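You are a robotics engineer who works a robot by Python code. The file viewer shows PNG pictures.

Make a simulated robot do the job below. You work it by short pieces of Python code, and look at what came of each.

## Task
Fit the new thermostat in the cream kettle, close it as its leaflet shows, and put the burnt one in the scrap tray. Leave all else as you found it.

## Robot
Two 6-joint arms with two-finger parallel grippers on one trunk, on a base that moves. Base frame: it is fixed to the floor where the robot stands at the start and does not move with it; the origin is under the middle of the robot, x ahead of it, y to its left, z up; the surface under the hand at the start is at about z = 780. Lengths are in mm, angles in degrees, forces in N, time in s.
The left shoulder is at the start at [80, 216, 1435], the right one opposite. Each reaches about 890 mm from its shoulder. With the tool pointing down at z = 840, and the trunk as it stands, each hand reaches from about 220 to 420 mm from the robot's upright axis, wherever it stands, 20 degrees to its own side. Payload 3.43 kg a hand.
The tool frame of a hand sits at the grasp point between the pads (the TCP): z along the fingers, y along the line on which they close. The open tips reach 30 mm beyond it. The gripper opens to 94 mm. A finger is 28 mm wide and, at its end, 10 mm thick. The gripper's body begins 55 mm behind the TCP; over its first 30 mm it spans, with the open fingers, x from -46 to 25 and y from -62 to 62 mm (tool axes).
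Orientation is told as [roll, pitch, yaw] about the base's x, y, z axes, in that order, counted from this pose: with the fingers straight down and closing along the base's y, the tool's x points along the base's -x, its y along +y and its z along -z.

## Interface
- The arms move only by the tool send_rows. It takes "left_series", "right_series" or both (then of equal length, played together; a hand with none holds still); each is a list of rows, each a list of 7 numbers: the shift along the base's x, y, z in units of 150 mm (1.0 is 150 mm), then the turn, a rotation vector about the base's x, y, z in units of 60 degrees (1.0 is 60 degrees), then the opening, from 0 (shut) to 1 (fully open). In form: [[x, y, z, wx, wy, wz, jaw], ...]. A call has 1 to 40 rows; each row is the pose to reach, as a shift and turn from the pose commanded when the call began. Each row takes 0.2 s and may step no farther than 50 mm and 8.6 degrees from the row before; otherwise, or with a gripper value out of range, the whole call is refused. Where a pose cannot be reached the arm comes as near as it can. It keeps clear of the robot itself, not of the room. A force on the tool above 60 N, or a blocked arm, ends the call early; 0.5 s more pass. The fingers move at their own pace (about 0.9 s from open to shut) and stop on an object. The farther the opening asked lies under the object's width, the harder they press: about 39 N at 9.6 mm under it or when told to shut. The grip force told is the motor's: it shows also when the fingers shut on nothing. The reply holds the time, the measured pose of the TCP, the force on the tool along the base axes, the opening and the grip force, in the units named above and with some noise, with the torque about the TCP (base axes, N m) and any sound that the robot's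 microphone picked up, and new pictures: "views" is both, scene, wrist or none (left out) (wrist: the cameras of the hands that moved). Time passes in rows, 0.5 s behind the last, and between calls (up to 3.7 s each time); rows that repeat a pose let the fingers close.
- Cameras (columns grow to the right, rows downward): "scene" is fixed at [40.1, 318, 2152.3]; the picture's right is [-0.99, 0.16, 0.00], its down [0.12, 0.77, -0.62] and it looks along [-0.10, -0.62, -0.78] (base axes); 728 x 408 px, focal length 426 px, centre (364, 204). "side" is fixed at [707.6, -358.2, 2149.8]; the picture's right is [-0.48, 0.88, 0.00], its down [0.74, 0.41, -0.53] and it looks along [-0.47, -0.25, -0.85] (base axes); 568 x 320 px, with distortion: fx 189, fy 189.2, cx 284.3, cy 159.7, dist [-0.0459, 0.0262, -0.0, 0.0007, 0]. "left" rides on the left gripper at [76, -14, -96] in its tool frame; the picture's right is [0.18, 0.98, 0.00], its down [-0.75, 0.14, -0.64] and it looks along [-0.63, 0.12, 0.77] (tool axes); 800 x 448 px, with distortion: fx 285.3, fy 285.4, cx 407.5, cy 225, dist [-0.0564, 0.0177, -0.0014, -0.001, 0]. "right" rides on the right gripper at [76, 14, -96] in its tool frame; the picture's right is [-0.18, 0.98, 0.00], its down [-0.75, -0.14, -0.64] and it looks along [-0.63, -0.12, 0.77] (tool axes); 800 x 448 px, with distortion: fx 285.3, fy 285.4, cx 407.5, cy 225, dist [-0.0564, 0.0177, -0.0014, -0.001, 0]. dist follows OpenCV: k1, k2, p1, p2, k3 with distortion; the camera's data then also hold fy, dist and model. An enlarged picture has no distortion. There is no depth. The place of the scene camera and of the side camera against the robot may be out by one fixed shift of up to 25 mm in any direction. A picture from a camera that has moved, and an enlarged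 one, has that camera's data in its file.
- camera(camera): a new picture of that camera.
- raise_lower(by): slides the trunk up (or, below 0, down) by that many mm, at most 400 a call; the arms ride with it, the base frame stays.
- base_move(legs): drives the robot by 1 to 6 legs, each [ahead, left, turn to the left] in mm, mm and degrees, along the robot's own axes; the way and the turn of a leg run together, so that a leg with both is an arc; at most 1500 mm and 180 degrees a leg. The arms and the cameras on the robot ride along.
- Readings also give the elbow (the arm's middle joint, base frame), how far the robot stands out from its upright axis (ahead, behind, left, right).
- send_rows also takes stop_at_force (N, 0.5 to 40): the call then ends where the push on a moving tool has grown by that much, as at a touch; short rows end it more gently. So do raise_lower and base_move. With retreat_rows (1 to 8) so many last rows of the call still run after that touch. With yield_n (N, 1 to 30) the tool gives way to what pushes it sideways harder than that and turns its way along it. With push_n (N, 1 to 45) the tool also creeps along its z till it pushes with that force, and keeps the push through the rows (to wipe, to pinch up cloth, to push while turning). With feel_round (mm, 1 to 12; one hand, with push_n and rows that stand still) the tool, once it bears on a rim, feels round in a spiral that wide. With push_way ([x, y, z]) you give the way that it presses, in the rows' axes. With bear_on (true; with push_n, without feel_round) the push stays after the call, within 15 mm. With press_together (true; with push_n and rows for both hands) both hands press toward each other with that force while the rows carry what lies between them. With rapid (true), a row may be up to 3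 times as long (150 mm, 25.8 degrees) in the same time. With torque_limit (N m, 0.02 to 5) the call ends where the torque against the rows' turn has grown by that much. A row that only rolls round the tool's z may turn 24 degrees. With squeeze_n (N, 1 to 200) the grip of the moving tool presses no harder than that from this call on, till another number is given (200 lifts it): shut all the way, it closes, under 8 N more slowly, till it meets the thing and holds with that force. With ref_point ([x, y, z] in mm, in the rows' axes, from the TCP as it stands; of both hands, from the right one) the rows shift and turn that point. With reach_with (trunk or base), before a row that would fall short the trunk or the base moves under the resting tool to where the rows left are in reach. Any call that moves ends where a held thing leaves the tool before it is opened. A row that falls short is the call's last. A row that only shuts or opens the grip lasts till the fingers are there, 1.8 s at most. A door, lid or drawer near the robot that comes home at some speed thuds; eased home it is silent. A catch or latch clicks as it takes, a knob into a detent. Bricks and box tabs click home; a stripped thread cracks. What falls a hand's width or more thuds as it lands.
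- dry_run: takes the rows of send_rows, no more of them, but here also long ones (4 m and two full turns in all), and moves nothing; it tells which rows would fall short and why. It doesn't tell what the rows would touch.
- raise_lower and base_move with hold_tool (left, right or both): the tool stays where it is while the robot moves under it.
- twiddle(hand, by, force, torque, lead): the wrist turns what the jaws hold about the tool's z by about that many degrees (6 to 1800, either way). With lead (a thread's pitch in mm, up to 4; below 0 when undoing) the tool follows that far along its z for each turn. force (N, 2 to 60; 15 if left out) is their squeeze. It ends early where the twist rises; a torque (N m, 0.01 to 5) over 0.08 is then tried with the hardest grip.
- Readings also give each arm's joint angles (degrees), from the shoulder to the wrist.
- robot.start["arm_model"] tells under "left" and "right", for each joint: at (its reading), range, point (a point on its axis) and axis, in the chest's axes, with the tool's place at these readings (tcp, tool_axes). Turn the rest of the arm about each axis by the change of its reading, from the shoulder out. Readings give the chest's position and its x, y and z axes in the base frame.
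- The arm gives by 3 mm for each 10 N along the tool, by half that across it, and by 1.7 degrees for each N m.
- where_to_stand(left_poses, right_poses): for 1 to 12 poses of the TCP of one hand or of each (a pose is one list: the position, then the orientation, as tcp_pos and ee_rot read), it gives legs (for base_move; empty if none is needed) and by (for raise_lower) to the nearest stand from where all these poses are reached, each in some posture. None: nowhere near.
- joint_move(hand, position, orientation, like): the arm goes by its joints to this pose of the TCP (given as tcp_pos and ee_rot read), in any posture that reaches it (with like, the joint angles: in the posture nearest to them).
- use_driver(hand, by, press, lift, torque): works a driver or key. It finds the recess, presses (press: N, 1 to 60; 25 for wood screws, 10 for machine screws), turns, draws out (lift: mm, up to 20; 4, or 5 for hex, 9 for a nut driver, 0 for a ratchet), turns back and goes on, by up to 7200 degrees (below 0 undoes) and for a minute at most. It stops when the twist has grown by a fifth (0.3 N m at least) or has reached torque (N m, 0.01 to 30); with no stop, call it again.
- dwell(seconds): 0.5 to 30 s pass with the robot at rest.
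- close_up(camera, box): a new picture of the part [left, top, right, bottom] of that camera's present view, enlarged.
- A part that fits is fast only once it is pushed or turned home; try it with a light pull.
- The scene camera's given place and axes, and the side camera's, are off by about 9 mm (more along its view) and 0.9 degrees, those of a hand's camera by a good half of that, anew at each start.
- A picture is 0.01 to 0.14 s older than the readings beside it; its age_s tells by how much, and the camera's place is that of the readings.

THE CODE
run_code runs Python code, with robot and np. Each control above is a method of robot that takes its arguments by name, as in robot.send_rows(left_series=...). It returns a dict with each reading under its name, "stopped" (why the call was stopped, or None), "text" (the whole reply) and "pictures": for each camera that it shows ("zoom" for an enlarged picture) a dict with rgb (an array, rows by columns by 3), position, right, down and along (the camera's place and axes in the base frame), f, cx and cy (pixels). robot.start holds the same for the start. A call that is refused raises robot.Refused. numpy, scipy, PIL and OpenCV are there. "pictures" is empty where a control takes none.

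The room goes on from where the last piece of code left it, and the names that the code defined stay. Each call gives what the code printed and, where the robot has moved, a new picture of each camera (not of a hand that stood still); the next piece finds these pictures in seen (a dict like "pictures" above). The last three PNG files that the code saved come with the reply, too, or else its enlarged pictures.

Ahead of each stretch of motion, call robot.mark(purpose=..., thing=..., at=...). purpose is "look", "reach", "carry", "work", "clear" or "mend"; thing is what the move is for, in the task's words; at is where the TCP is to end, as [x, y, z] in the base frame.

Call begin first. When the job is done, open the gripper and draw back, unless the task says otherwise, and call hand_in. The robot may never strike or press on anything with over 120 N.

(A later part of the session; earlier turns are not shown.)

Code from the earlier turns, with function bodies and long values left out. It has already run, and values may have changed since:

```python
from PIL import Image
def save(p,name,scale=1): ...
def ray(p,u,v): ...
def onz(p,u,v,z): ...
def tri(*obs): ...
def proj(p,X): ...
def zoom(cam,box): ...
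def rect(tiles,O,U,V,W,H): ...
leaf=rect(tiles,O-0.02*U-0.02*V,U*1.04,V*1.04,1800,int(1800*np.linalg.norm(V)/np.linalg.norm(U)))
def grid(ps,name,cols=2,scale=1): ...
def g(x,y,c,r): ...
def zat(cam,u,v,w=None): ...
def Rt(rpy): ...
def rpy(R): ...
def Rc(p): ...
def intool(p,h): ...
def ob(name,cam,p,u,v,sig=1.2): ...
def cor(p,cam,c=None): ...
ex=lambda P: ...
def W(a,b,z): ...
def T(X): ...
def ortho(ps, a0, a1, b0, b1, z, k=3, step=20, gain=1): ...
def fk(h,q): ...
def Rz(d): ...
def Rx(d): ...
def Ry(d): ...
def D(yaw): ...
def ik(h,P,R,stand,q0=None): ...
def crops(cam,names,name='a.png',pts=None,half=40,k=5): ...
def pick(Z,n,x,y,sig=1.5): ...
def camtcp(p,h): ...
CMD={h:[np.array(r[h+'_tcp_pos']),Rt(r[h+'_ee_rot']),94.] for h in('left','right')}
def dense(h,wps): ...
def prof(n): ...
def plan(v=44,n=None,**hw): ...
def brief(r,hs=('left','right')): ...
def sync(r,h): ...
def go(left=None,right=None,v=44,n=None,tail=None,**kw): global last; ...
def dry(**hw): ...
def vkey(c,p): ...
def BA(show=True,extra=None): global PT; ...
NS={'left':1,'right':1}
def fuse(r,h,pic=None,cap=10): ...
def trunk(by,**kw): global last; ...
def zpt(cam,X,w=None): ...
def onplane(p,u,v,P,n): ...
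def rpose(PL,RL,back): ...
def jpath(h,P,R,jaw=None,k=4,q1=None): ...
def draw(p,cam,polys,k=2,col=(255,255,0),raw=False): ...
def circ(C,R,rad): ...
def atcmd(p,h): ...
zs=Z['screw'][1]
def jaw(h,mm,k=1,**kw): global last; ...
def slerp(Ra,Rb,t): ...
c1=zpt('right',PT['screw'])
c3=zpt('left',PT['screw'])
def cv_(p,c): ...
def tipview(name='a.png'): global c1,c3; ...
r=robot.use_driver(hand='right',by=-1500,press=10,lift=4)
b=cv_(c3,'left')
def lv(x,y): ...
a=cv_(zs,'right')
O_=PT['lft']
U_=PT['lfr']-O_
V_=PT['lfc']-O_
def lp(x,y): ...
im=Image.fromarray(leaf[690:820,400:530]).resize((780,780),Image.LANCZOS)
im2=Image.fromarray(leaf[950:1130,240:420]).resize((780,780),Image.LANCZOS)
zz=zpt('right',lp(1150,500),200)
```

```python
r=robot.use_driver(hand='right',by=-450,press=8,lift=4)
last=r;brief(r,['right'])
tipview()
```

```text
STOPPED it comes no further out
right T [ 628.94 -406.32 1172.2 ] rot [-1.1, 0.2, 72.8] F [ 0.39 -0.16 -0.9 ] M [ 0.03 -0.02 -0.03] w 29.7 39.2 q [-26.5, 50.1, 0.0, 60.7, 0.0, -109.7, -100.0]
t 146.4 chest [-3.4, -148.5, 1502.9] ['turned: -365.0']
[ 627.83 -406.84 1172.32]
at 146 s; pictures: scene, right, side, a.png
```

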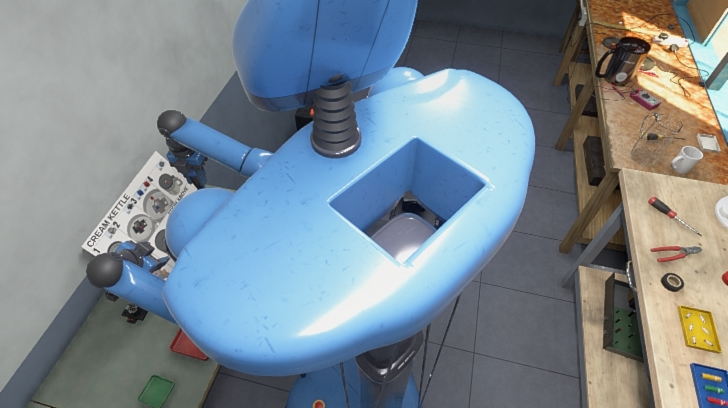

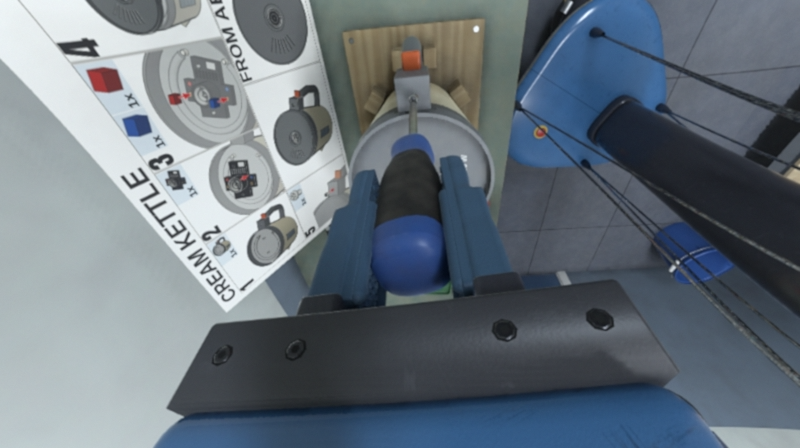

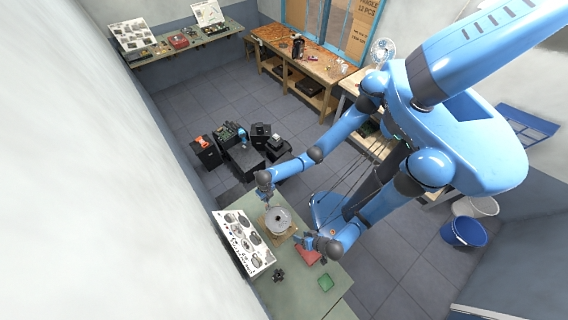

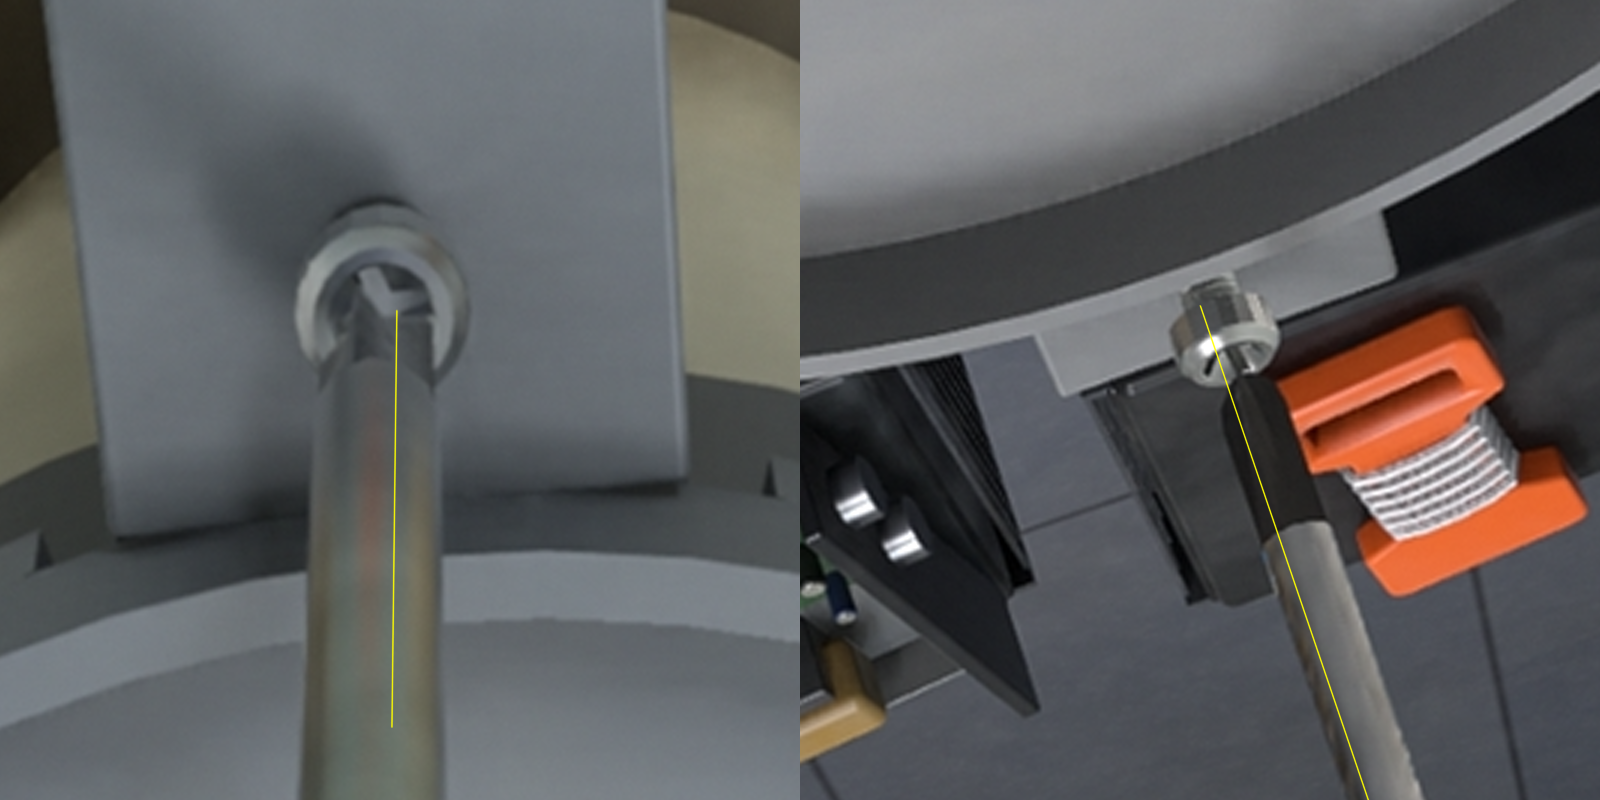

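```python
sync(r,'right');NS['right']=1;fuse(r,'right',c1)
SCR_P,SCR_R=CMD['right'][0].copy(),CMD['right'][1].copy()
Rpark=W(620,-545,1186)
wr=[(SCR_P+[0,0,13],SCR_R,0),(SCR_P+W(0,-25,16),D(88),0),(Rpark,D(30),0)]
KC=W(628,-312.7,0)
wl=[(W(622,-235,1095),slerp(CMD['left'][1],D(0),.5),60),(KC+[0,0,1058],D(0),62)]
p=plan(left=wl,right=wr);t=robot.dry_run(**p)['text'];print(len(p['left_series']),t)
if t.startswith('every'):
    robot.mark(purpose='reach',thing='kettle cover',at=(KC+[0,0,1016.5]).tolist())
    r=go(left=wl,right=wr)
    for h in CMD: fuse(r,h,robot.camera(camera=h)['pictures'][h])
    c1=zpt('right',W(628,-340,990),260);c3=zpt('left',W(628,-330,990),480);c2=zpt('side',W(628,-340,990))
    save(c1,'a.png',2);save(c3,'b.png',2)
```

```text
right est [ 628.57 -406.5  1172.24] [-1.13  0.21 72.82] [array([ 628.94, -406.32, 1172.2 ]), array([ 627.83, -406.84, 1172.32])]
18 every row is in reach
left T [ 628.55 -312.88 1058.3 ] rot [0.1, 0.1, -23.0] F [0.03 1.21 1.  ] M [ 0.01  0.   -0.02] w 60.9 0.1 q [-8.6, 26.9, 0.0, 81.9, 0.1, -109.0, 39.3]
right T [ 619.87 -545.87 1186.  ] rot [0.3, -0.1, 6.6] F [ 0.05  0.13 -0.5 ] M [ 0.02 -0.    0.02] w 29.7 39.1 q [-13.7, 55.5, 0.0, 52.4, 0.2, -108.0, -46.6]
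t 150.5 chest [-3.5, -148.4, 1502.9] ["left joints allow a turn about the tool's z of: [210.0, -130.0]", "right joints allow a turn about the tool's z of: [210.0, -120.0]"]
left est [ 627.92 -312.74 1058.  ] [  0.02   0.03 -23.08] [array([ 628.55, -312.88, 1058.3 ]), array([ 626.73, -312.95, 1057.77])]
right est [ 619.71 -545.34 1186.22] [ 0.07 -0.02  6.82] [array([ 619.87, -545.87, 1186.  ]), array([ 618.7 , -545.84, 1187.11])]
at 150 s; pictures: scene, right, left, side, a.png, b.png
```

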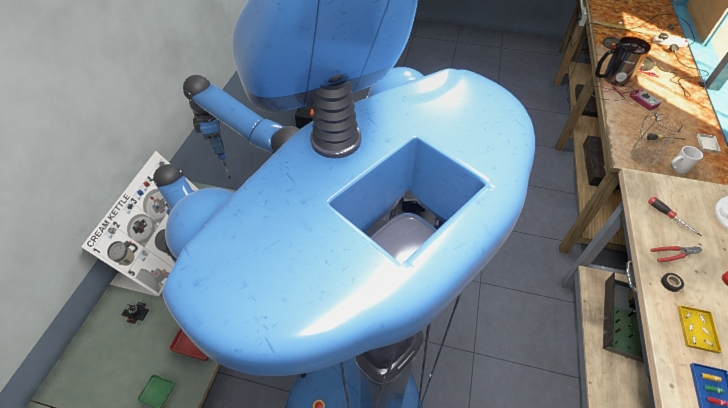

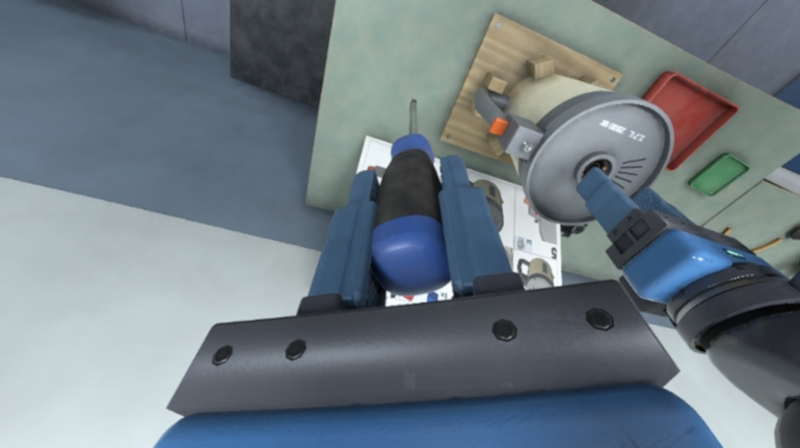

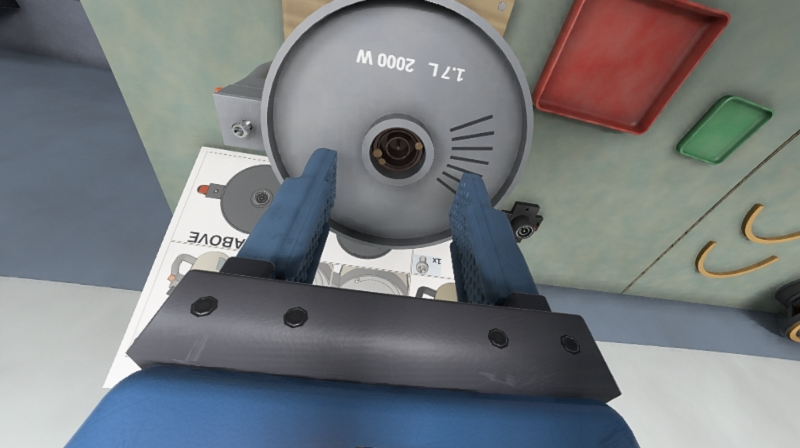

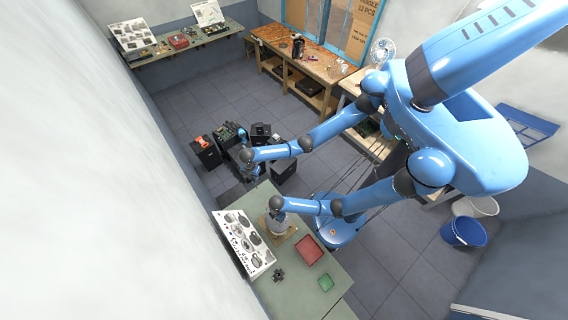

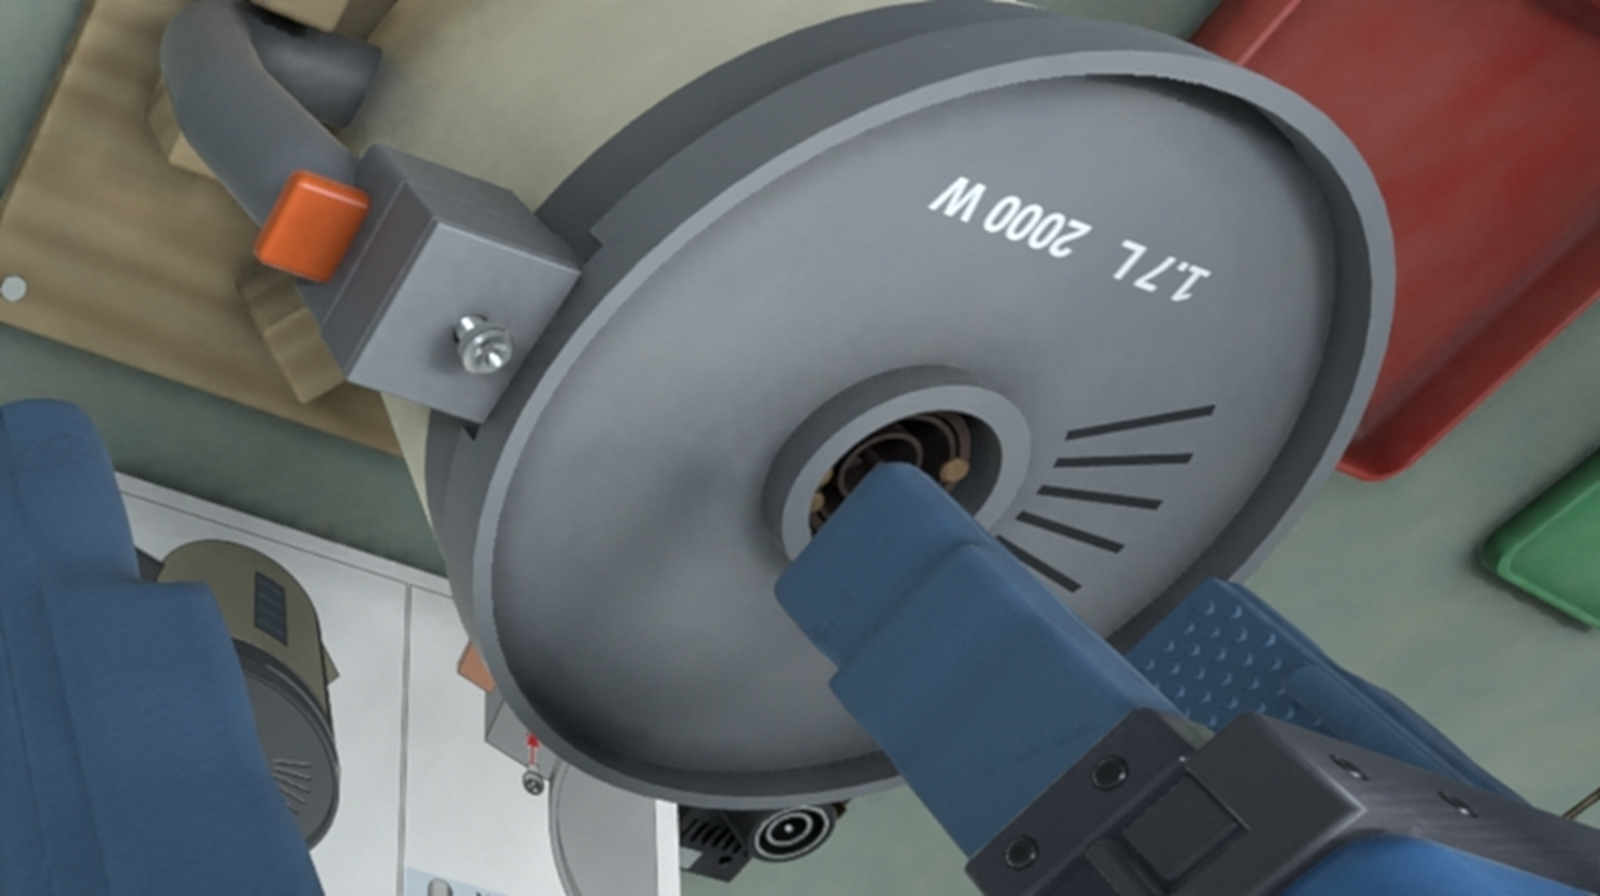

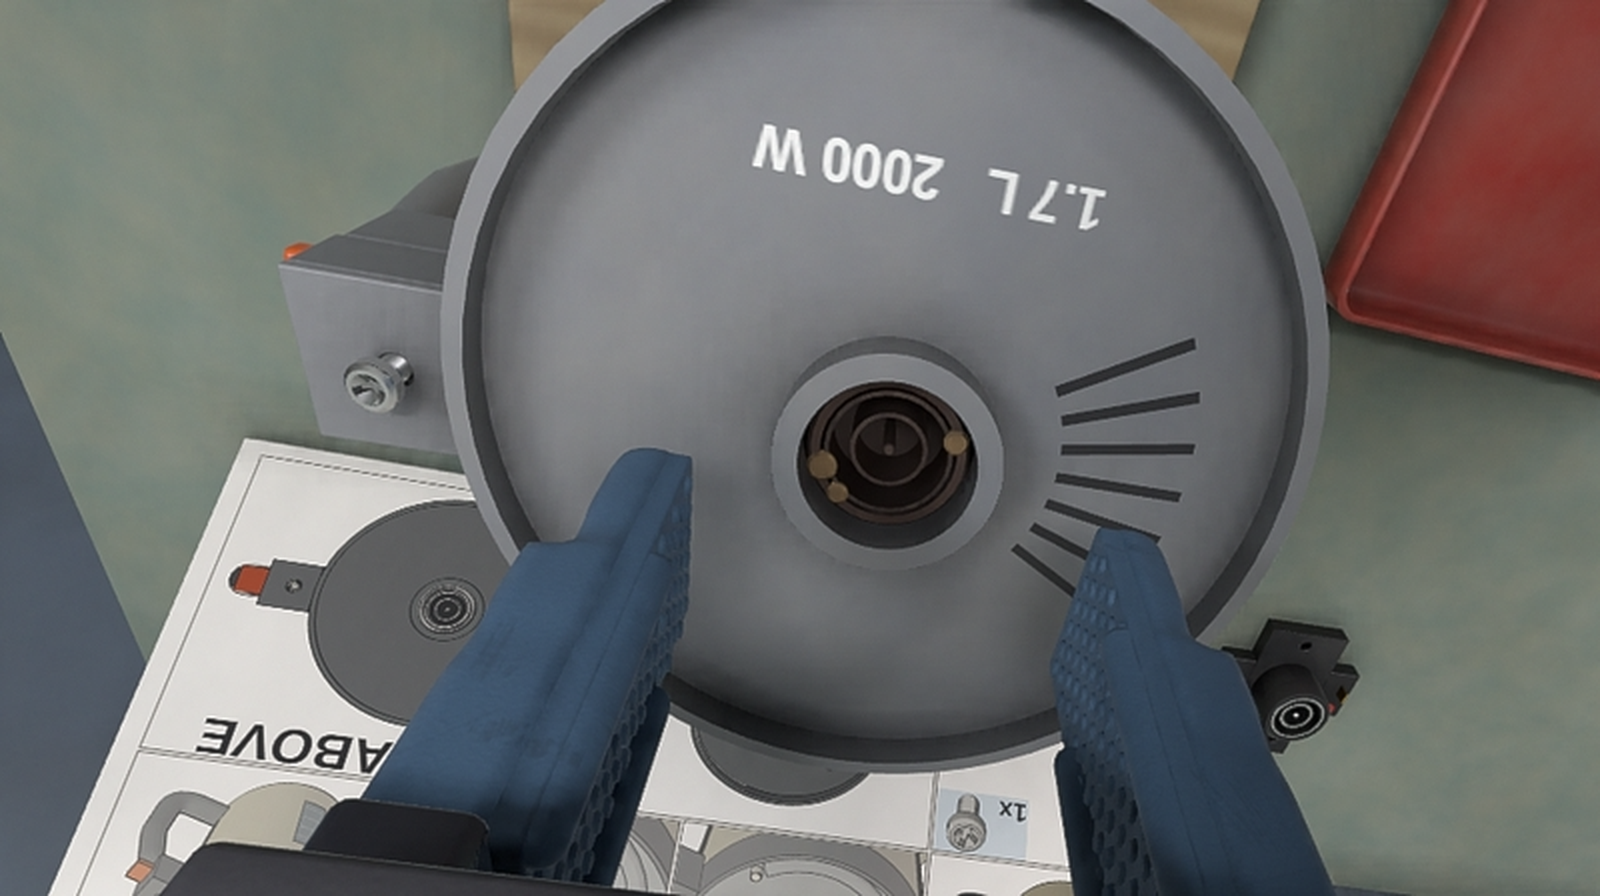

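```python
def hc(p,h): return cor(atcmd(p,h),h)
a,b=hc(c1,'right'),hc(c3,'left')
COV0=dict(r=a,l=b)
for n,u,v in (('hub',(906,491),(887,465)),('v1',(1214,410),(1195,344)),('tabn',(439,223),(281,265)),('tabf',(346,381),(323,432)),('head',(488,355),(366,391)),('blob',(955,469),(955,442))):
    X,e=tri((a,u[0]/2,u[1]/2),(b,v[0]/2,v[1]/2));print(n,T(X),e)
pts=np.array([T(onz(b,u/2,v/2,995)) for u,v in((797,465),(977,465),(887,381),(887,549))]);print(pts)
hub=np.array([(pts[2,0]+pts[3,0])/2,(pts[0,1]+pts[1,1])/2]);print(hub)
assert np.linalg.norm(hub-[628,-312.7])<2.5
PCOV=W(*hub,1016.5)
r=go(left=[(PCOV,D(0),58)],v=20,tail=[0,0]);fuse(r,'left',robot.camera(camera='left')['pictures']['left'])
COV1=dict(l=hc(zoom('left',[100,100,700,330]),'left'),r=hc(zpt('right',W(628,-380,990)),'right'),P=CMD['left'][0].copy(),R=CMD['left'][1].copy())
```

```text
hub [ 626.34 -314.05  993.47] [0.3, 0.3]
v1 [ 596.02 -262.63  984.44] [0.9, 0.9]
tabn [ 613.79 -423.66  983.12] [0.8, 0.8]
tabf [ 645.28 -423.24  983.27] [0.4, 0.4]
head [ 628.97 -407.24  994.61] [0.7, 0.7]
blob [ 621.9  -301.74  986.33] [0.9, 0.9]
[[ 629.11 -330.56  995.  ]
 [ 622.74 -297.57  995.  ]
 [ 610.28 -316.68  995.  ]
 [ 643.7  -311.07  995.  ]]
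[ 626.99 -314.06]
left T [ 628.06 -315.05 1015.7 ] rot [0.2, -0.1, -23.0] F [-0.73  1.97  0.7 ] M [0.08 0.04 0.01] w 42.9 39.1 q [-8.9, 25.9, 0.0, 75.8, -0.2, -101.8, 39.5]
t 153.0 chest [-3.4, -147.9, 1502.9] ['left_mean force: [0.97, 1.55, 0.26]', 'right_mean force: [0.05, 0.09, -0.96]', "left joints allow a turn about the tool's z of: [210.0, -130.0]"]
left est [ 626.91 -314.28 1016.31] [  0.04  -0.01 -23.08] [array([ 628.06, -315.05, 1015.7 ]), array([ 625.25, -315.37, 1015.37])]
at 153 s; pictures: scene, left, side, 171_zoom.png, 173_zoom.png
```

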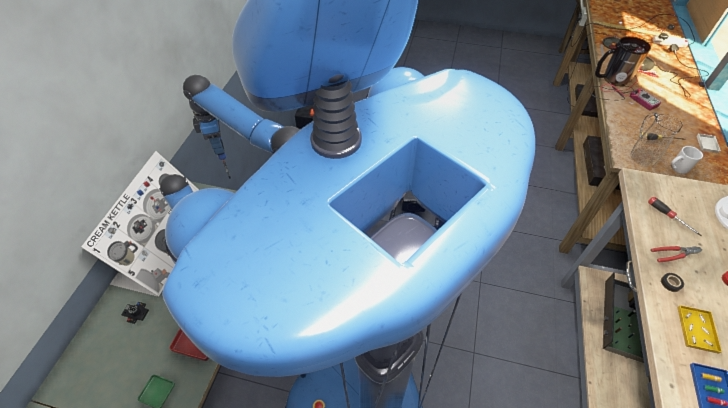

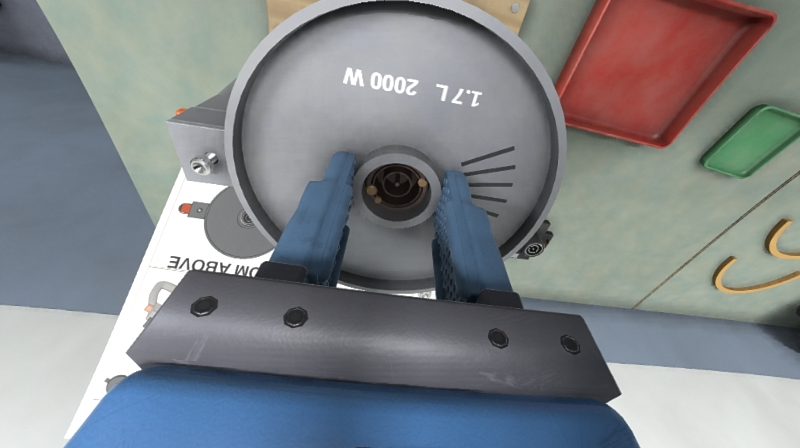

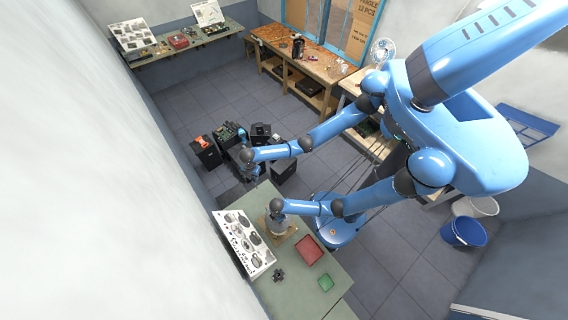

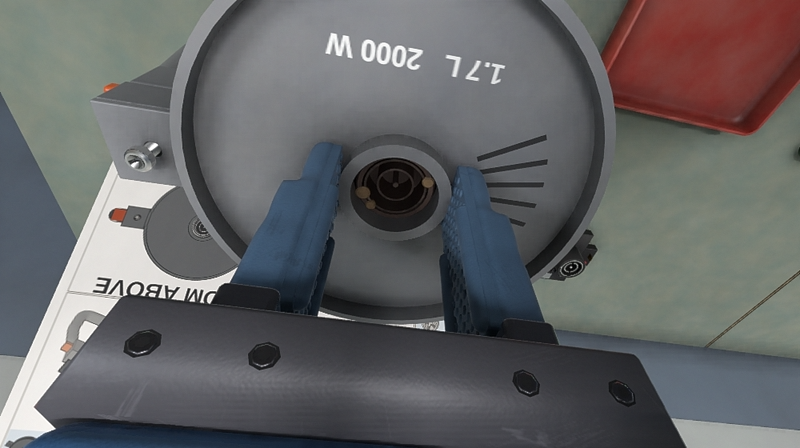

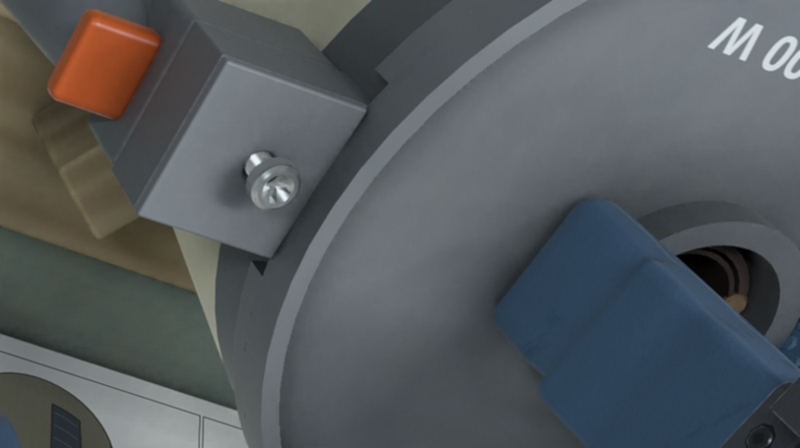

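```python
robot.mark(purpose='work',thing='kettle cover',at=(CMD['left'][0]+[0,0,28]).tolist())
r=go(left=[(CMD['left'][0]+[0,0,28],None,0)],v=5,stop_at_force=6)
c1=zpt('right',W(628,-380,1000),200);c3=zoom('left',[100,60,400,230]);grid([c1,c3],'a.png')
```

```text
STOPPED stopped in row 3 (left hand): the force on the tool changed by as much as was asked; the commanded pose now lies on the row's line, as far along as the tool got
left T [ 626.71 -314.43 1016.4 ] rot [0.2, -0.1, -23.0] F [-0.34  1.81  0.2 ] M [ 0.   -0.01 -0.02] w 42.9 39.2 q [-9.0, 25.7, 0.0, 76.1, -0.2, -101.9, 39.6]
t 154.1 chest [-1.8, -146.7, 1503.3] ["left joints allow a turn about the tool's z of: [210.0, -130.0]", "stopped in row 3 (left hand): the force on the tool changed by as much as was asked; the commanded pose now lies on the row's line, as far along as the tool got"]
at 154 s; pictures: scene, side, a.png
```

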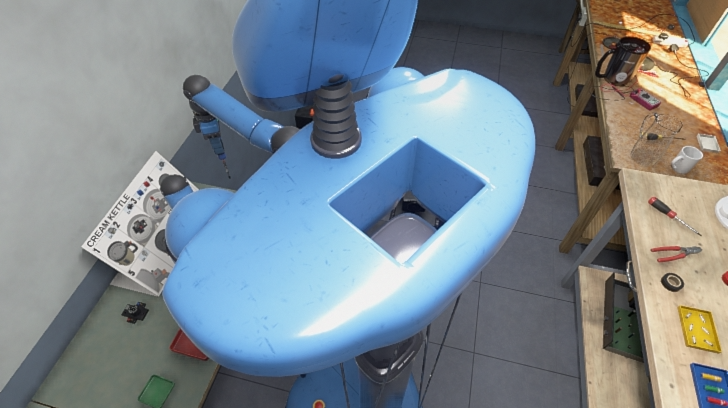

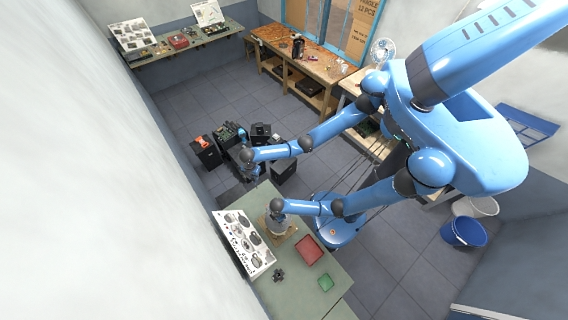

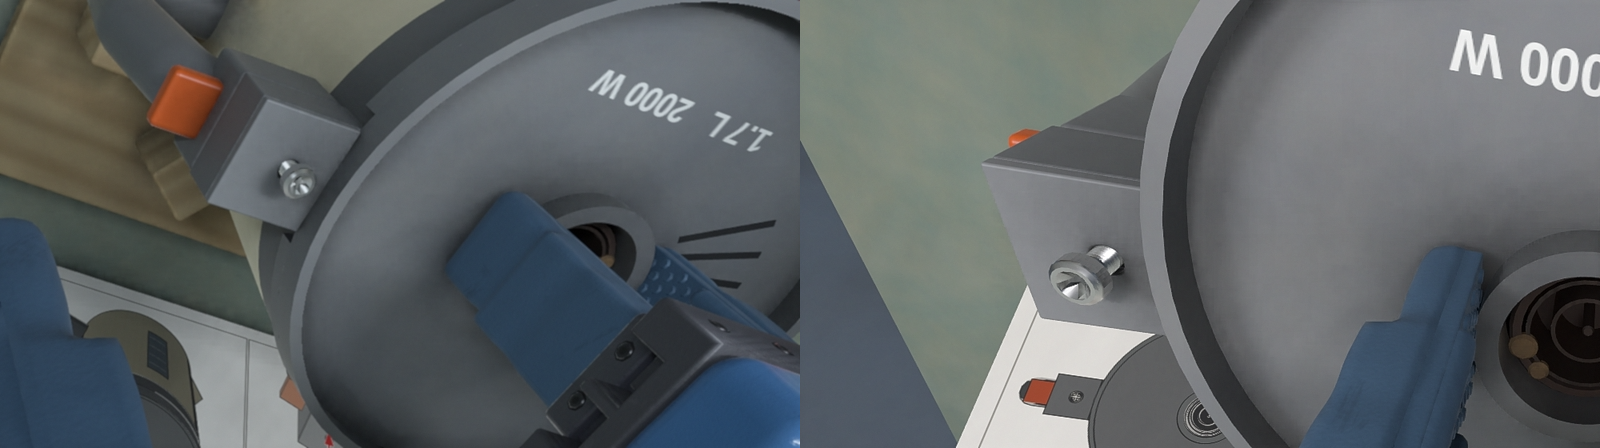

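```python
NS['left']=1;fuse(r,'left',c3)
r=go(left=[(CMD['left'][0]+[0,0,8],None,0)],v=2,stop_at_force=14,tail=[None,None])
c1=zpt('right',W(628,-380,1000),200);c3=zoom('left',[100,60,400,230]);grid([c1,c3],'a.png')
```

```text
left est [ 626.4  -314.52 1016.5 ] [  0.23  -0.1  -23.02] [array([ 626.71, -314.43, 1016.4 ]), array([ 625.78, -314.71, 1016.69])]
left T [ 626.65 -314.02 1024.9 ] rot [0.2, -0.1, -23.0] F [-0.79 -0.45 -1.5 ] M [ 0.01  0.   -0.02] w 42.9 39.1 q [-8.9, 25.9, 0.0, 77.5, -0.2, -103.4, 39.5]
t 156.4 chest [-3.6, -146.5, 1502.8] ['left_mean force: [0.09, 0.08, -0.78]', 'right_mean force: [0.04, 0.01, -0.35]', "left joints allow a turn about the tool's z of: [210.0, -130.0]", 'heard: pop']
at 156 s; pictures: scene, left, side, a.png
```

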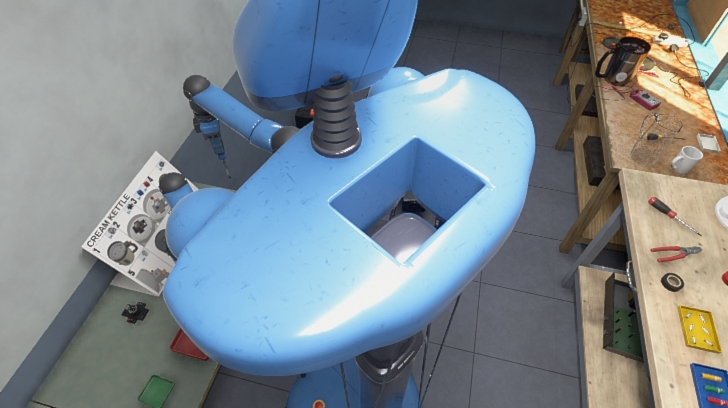

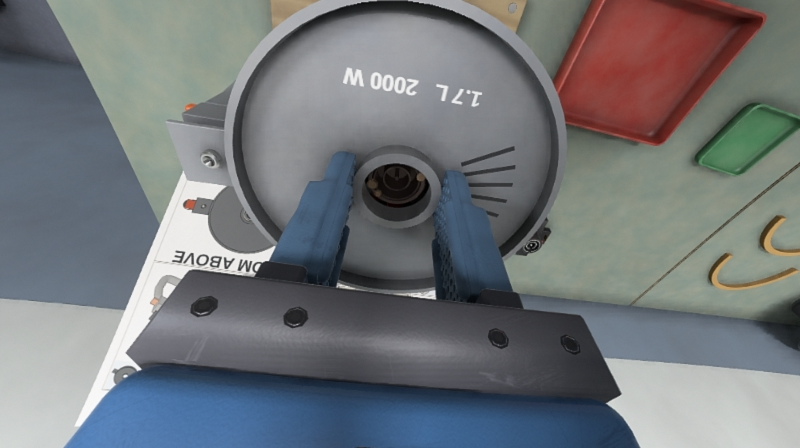

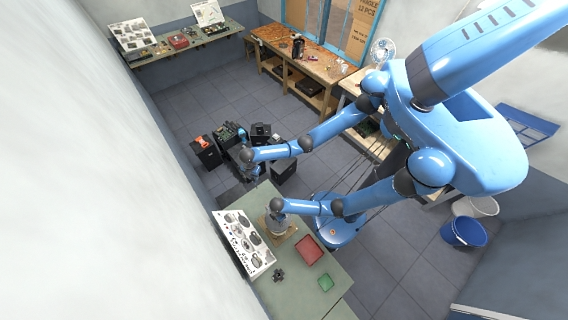

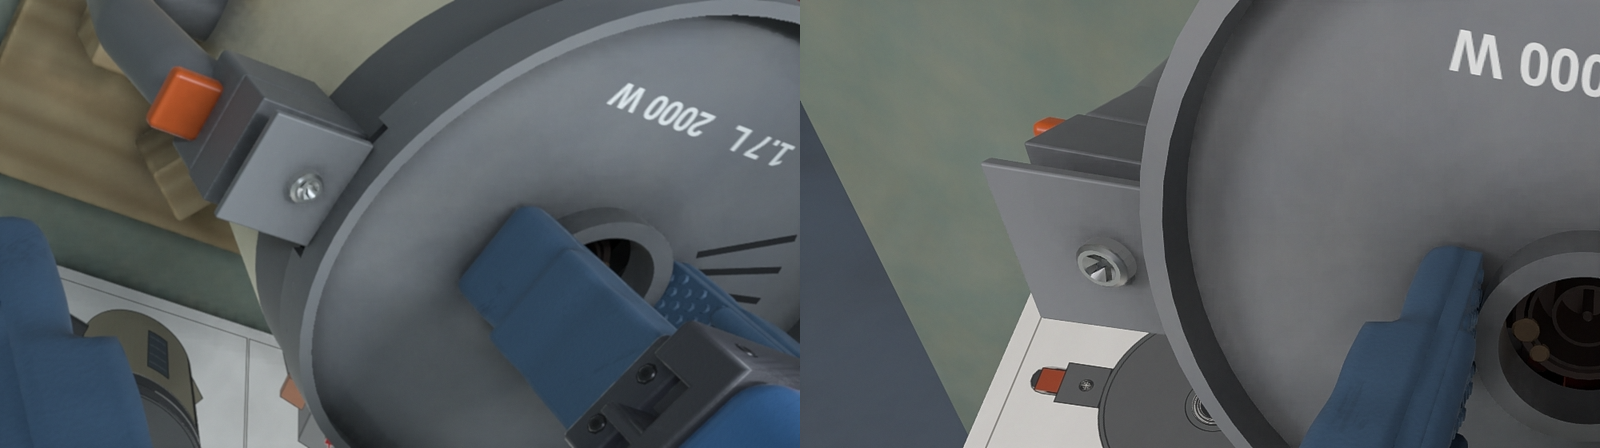

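```python
fuse(r,'left',c3);P0=CMD['left'][0].copy();RCOV=CMD['left'][1].copy()
CP=W(735,45,0)
wl=[(P0+[0,0,22],None,0),(W(636,-250,1058),None,0),(W(690,-80,1035),None,0),(W(728,28,930),None,0),(CP+[0,0,868],None,0)]
p=plan(left=wl,v=38);t=robot.dry_run(**p)['text'];print(len(p['left_series']),t)
if t.startswith('every'):
    robot.mark(purpose='carry',thing='kettle cover',at=(CP+[0,0,819]).tolist())
    r=go(left=wl,v=38);fuse(r,'left',robot.camera(camera='left')['pictures']['left']);fuse(r,'right',robot.camera(camera='right')['pictures']['right'])
    I1=hc(zpt('right',W(628,-320,970),210),'right');I2=cor(zpt('side',W(628,-320,970),60),'side');I3=hc(zpt('right',W(628,-315,970)),'right')
    save(I1,'a.png',2);save(I2,'b.png',2.5);save(I3,'c.png',2)
```

```text
left est [ 626.11 -314.58 1024.54] [  0.22  -0.1  -23.02] [array([ 626.65, -314.02, 1024.9 ]), array([ 624.72, -315.3 , 1024.3 ])]
16 every row is in reach
left T [735.12  43.39 869.5 ] rot [0.2, -0.1, -23.0] F [-0.29 -1.1  -1.  ] M [ 0.03 -0.01  0.  ] w 42.9 39.5 q [34.5, 29.4, 0.0, 43.1, -0.2, -72.5, -3.8]
t 159.9 chest [-3.2, -146.6, 1502.8] ["left joints allow a turn about the tool's z of: [160.0, -170.0]"]
left est [734.83  44.58 868.41] [  0.22  -0.09 -23.01] [array([735.12,  43.39, 869.5 ]), array([733.67,  43.66, 869.36])]
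right est [ 619.69 -545.51 1186.26] [ 0.1  -0.03  6.81] [array([ 620.22, -545.94, 1185.8 ]), array([ 619.05, -545.9 , 1186.9 ])]
at 160 s; pictures: scene, left, side, a.png, b.png, c.png
```

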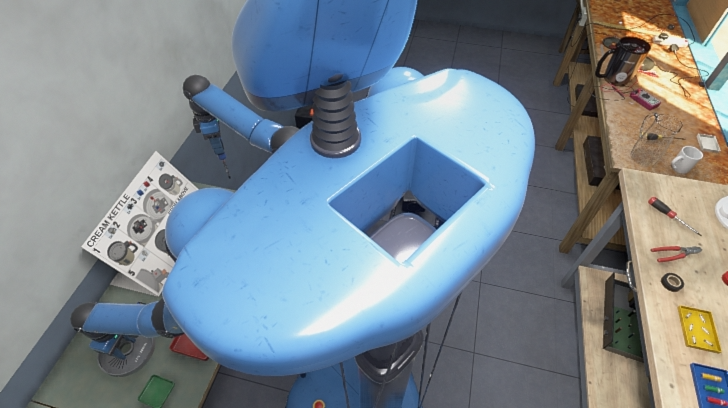

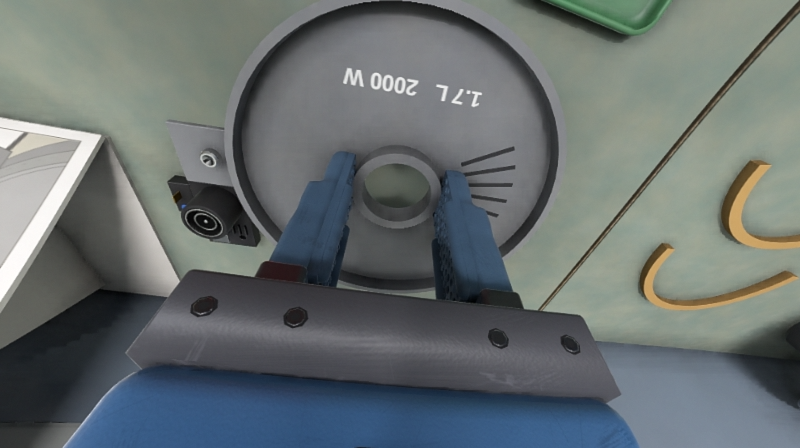

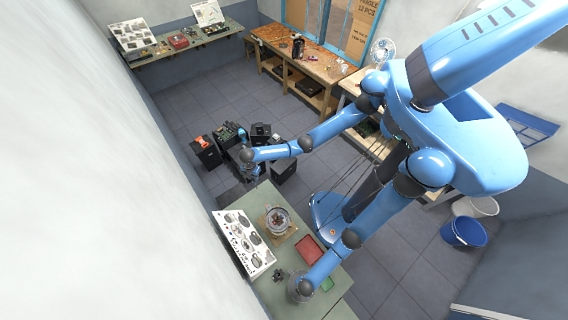

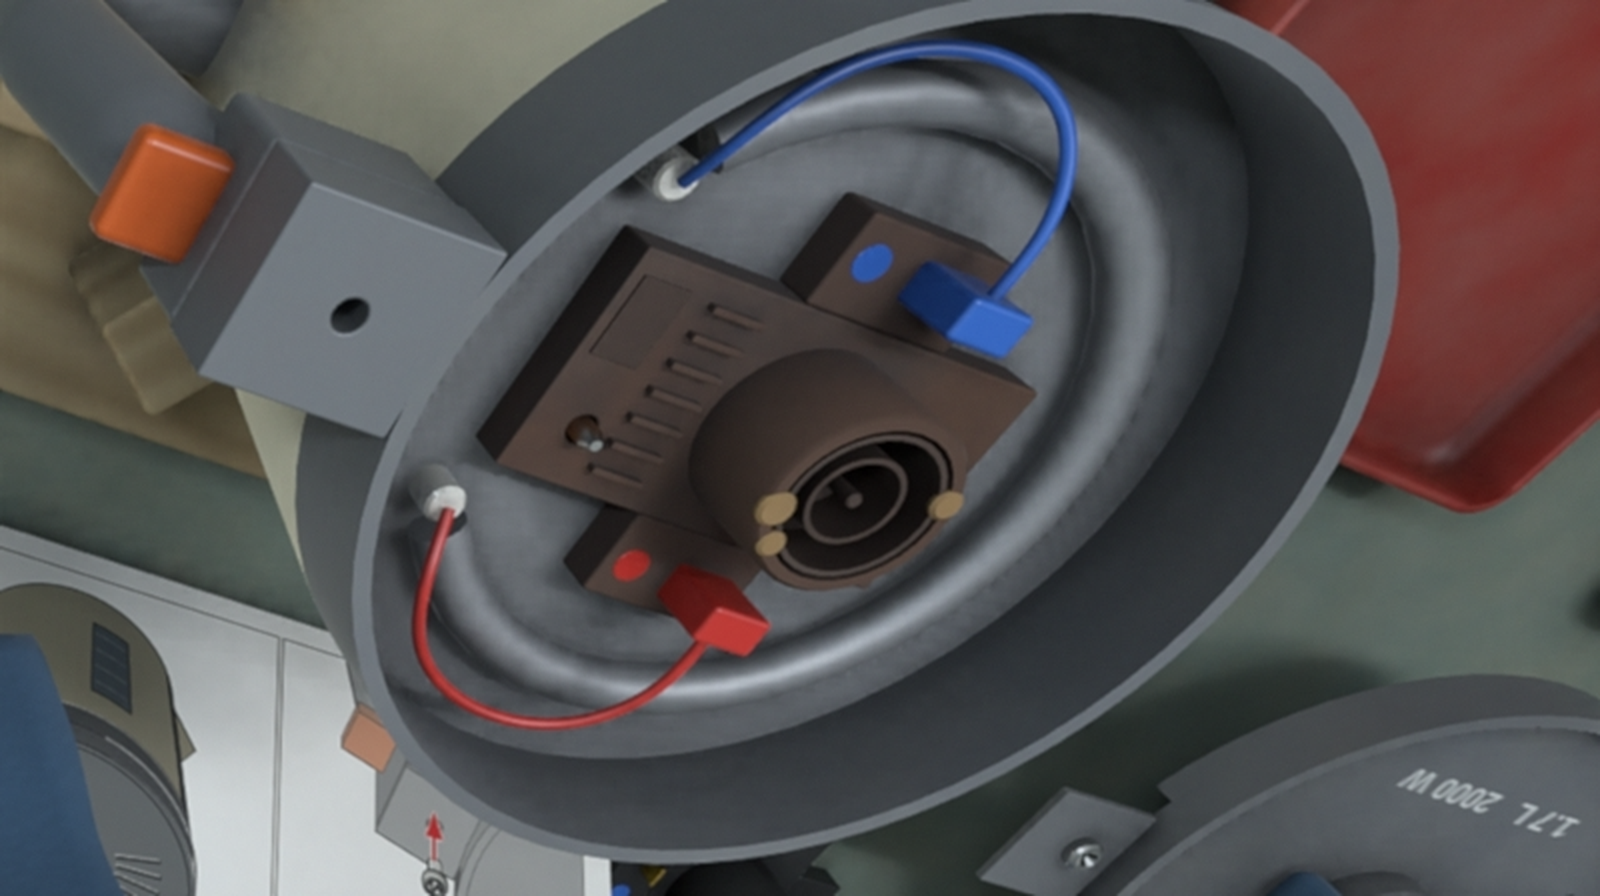

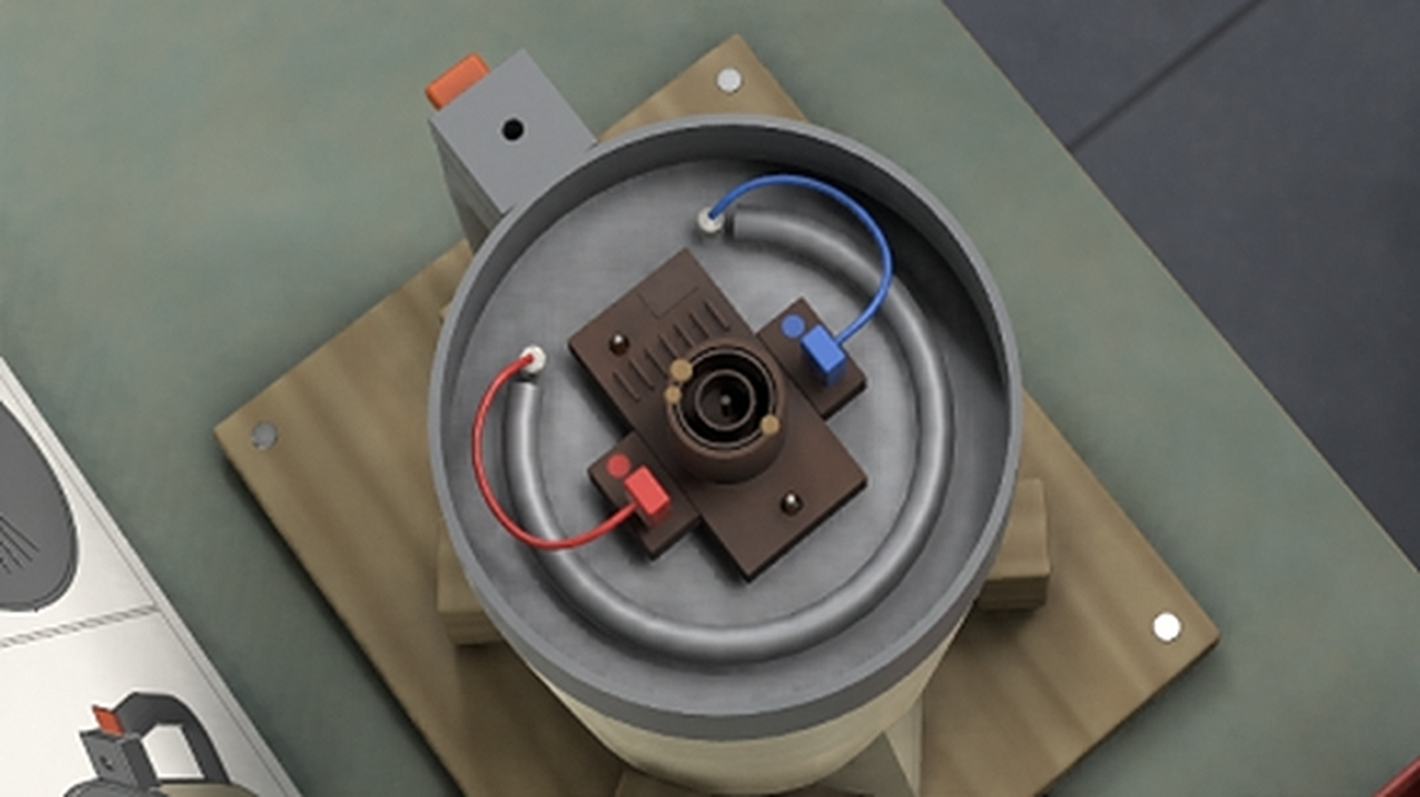

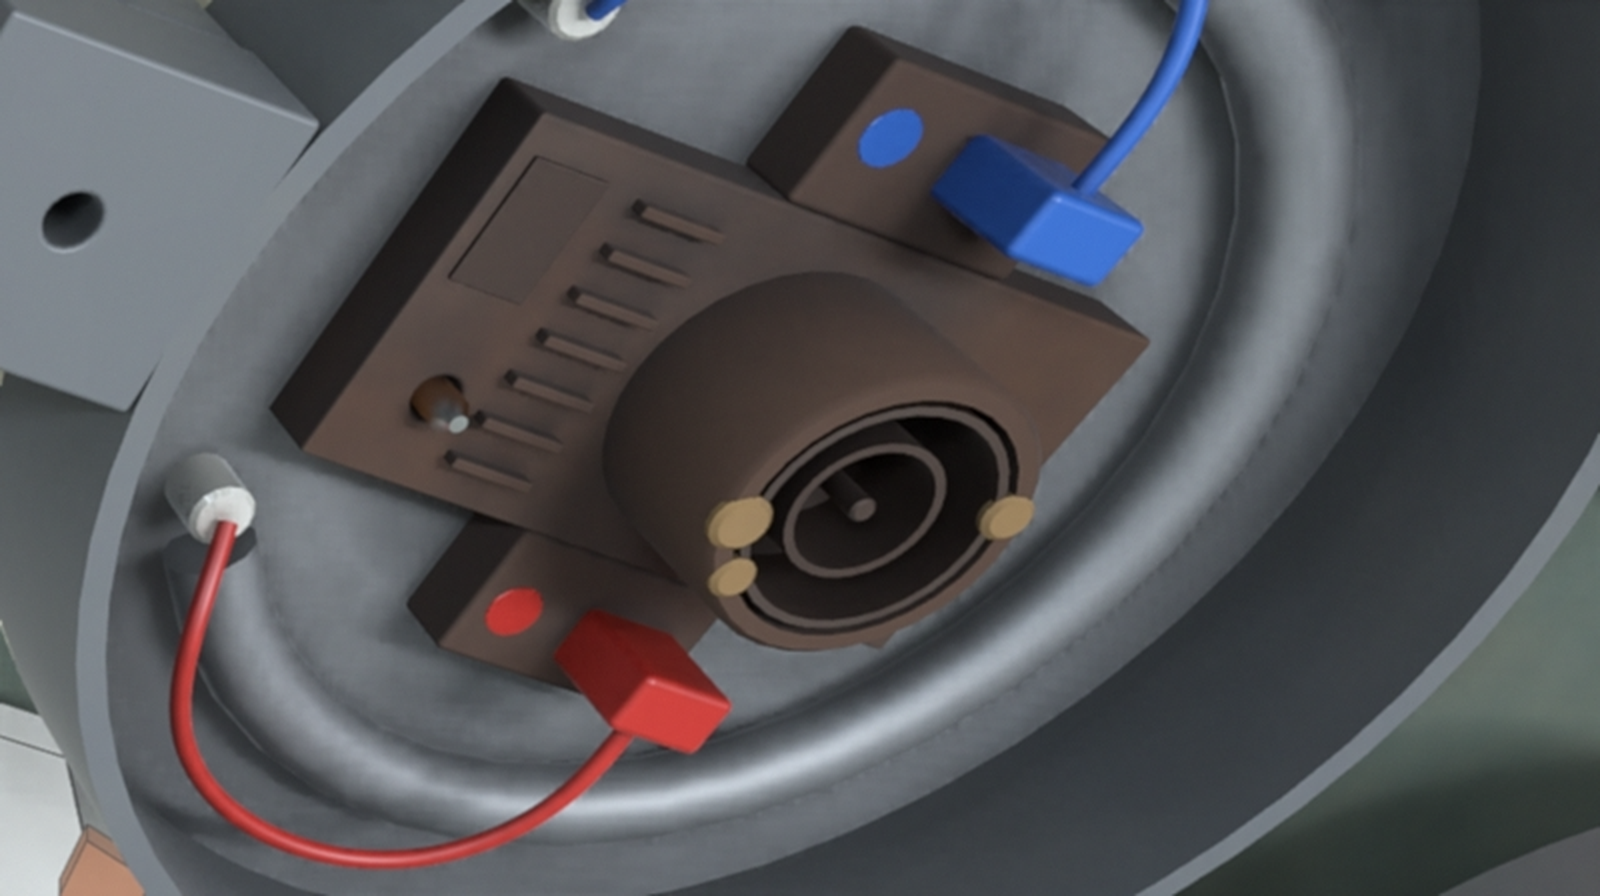

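```python
M={}
for n,u,v in (('opin',(853,500),(725,400)),('bd',(872,262),(793,326)),('rd',(631,565),(619,464)),('hole',(350,316),(513,129)),('p2',(596,446),(618,341)),('bpost',(677,182),(710,220)),('rpost',(446,503),(533,357)),
   ('btop',(989,326),(823,349)),('rtop',(732,631),(647,490)),('blk',(313,185),(524,49)),('bapex',(1020,60),(850,200)),('rapex',(470,705),(490,505))):
    X,e=tri((I1,u[0]/2,u[1]/2),(I2,v[0]/2.5,v[1]/2.5));M[n]=T(X);print(n,T(X),e)
save({'rgb':ortho([I2],540,715,-430,-225,957,6,10)},'a.png')
r=trunk(-36)
r=go(left=[(CP+[0,0,814],None,0)],v=4,stop_at_force=3)
c3=zoom('left',[100,60,400,230]);c2=zpt('scene',CP+[0,0,790]);grid([c3,c2],'b.png')
```

```text
opin [ 627.78 -313.89  982.99] [0.1, 0.1]
bd [ 598.65 -323.03  961.32] [0.1, 0.1]
rd [ 656.71 -322.9   961.68] [0.2, 0.2]
hole [ 628.4  -406.95  980.07] [0.1, 0.1]
p2 [ 638.27 -347.44  966.58] [0.0, 0.0]
bpost [ 598.5  -359.91  959.49] [0.0, 0.0]
rpost [ 657.74 -359.91  959.62] [0.2, 0.2]
btop [ 598.54 -309.96  976.11] [0.1, 0.1]
rtop [ 656.61 -309.65  976.68] [0.2, 0.2]
blk [ 613.02 -423.33  979.26] [0.1, 0.1]
bapex [ 566.91 -336.48  975.35] [1.6, 1.6]
rapex [ 689.53 -334.42  965.5 ] [0.2, 0.2]
left est [734.43  43.98 832.62] [  0.25  -0.08 -23.02] [array([734.38,  43.84, 832.  ]), array([734.09,  43.51, 833.44])]
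right est [ 619.64 -545.01 1150.49] [ 0.14 -0.1   6.79] [array([ 620.54, -544.39, 1149.9 ]), array([ 618.68, -545.14, 1151.31])]
left T [734.38  43.84 832.  ] rot [0.2, -0.1, -23.0] F [ 0.17 -0.14 -0.4 ] M [ 0.   -0.01  0.  ] w 42.9 38.6 q [34.5, 29.6, 0.0, 42.7, -0.2, -72.2, -3.8]
right T [ 620.54 -544.39 1149.9 ] rot [0.3, -0.1, 6.7] F [ 0.06 -0.41 -1.5 ] M [ 0.    0.02 -0.02] w 29.7 38.9 q [-13.7, 55.5, 0.0, 52.4, 0.2, -107.9, -46.7]
t 161.0 chest [-2.6, -146.3, 1467.7] []
STOPPED stopped in row 6 (left hand): the force on the tool changed by as much as was asked; the commanded pose now lies on the row's line, as far along as the tool got
left T [735.72  43.   820.3 ] rot [0.1, 0.0, -23.1] F [-0.7  -1.17  1.5 ] M [-0.2   0.01 -0.07] w 42.9 38.9 q [34.5, 31.5, 0.0, 37.0, -0.1, -68.4, -3.8]
t 162.7 chest [-1.6, -147.8, 1466.7] ["left joints allow a turn about the tool's z of: [160.0, -170.0]", "stopped in row 6 (left hand): the force on the tool changed by as much as was asked; the commanded pose now lies on the row's line, as far along as the tool got"]
at 163 s; pictures: scene, right, left, side, a.png, b.png
```

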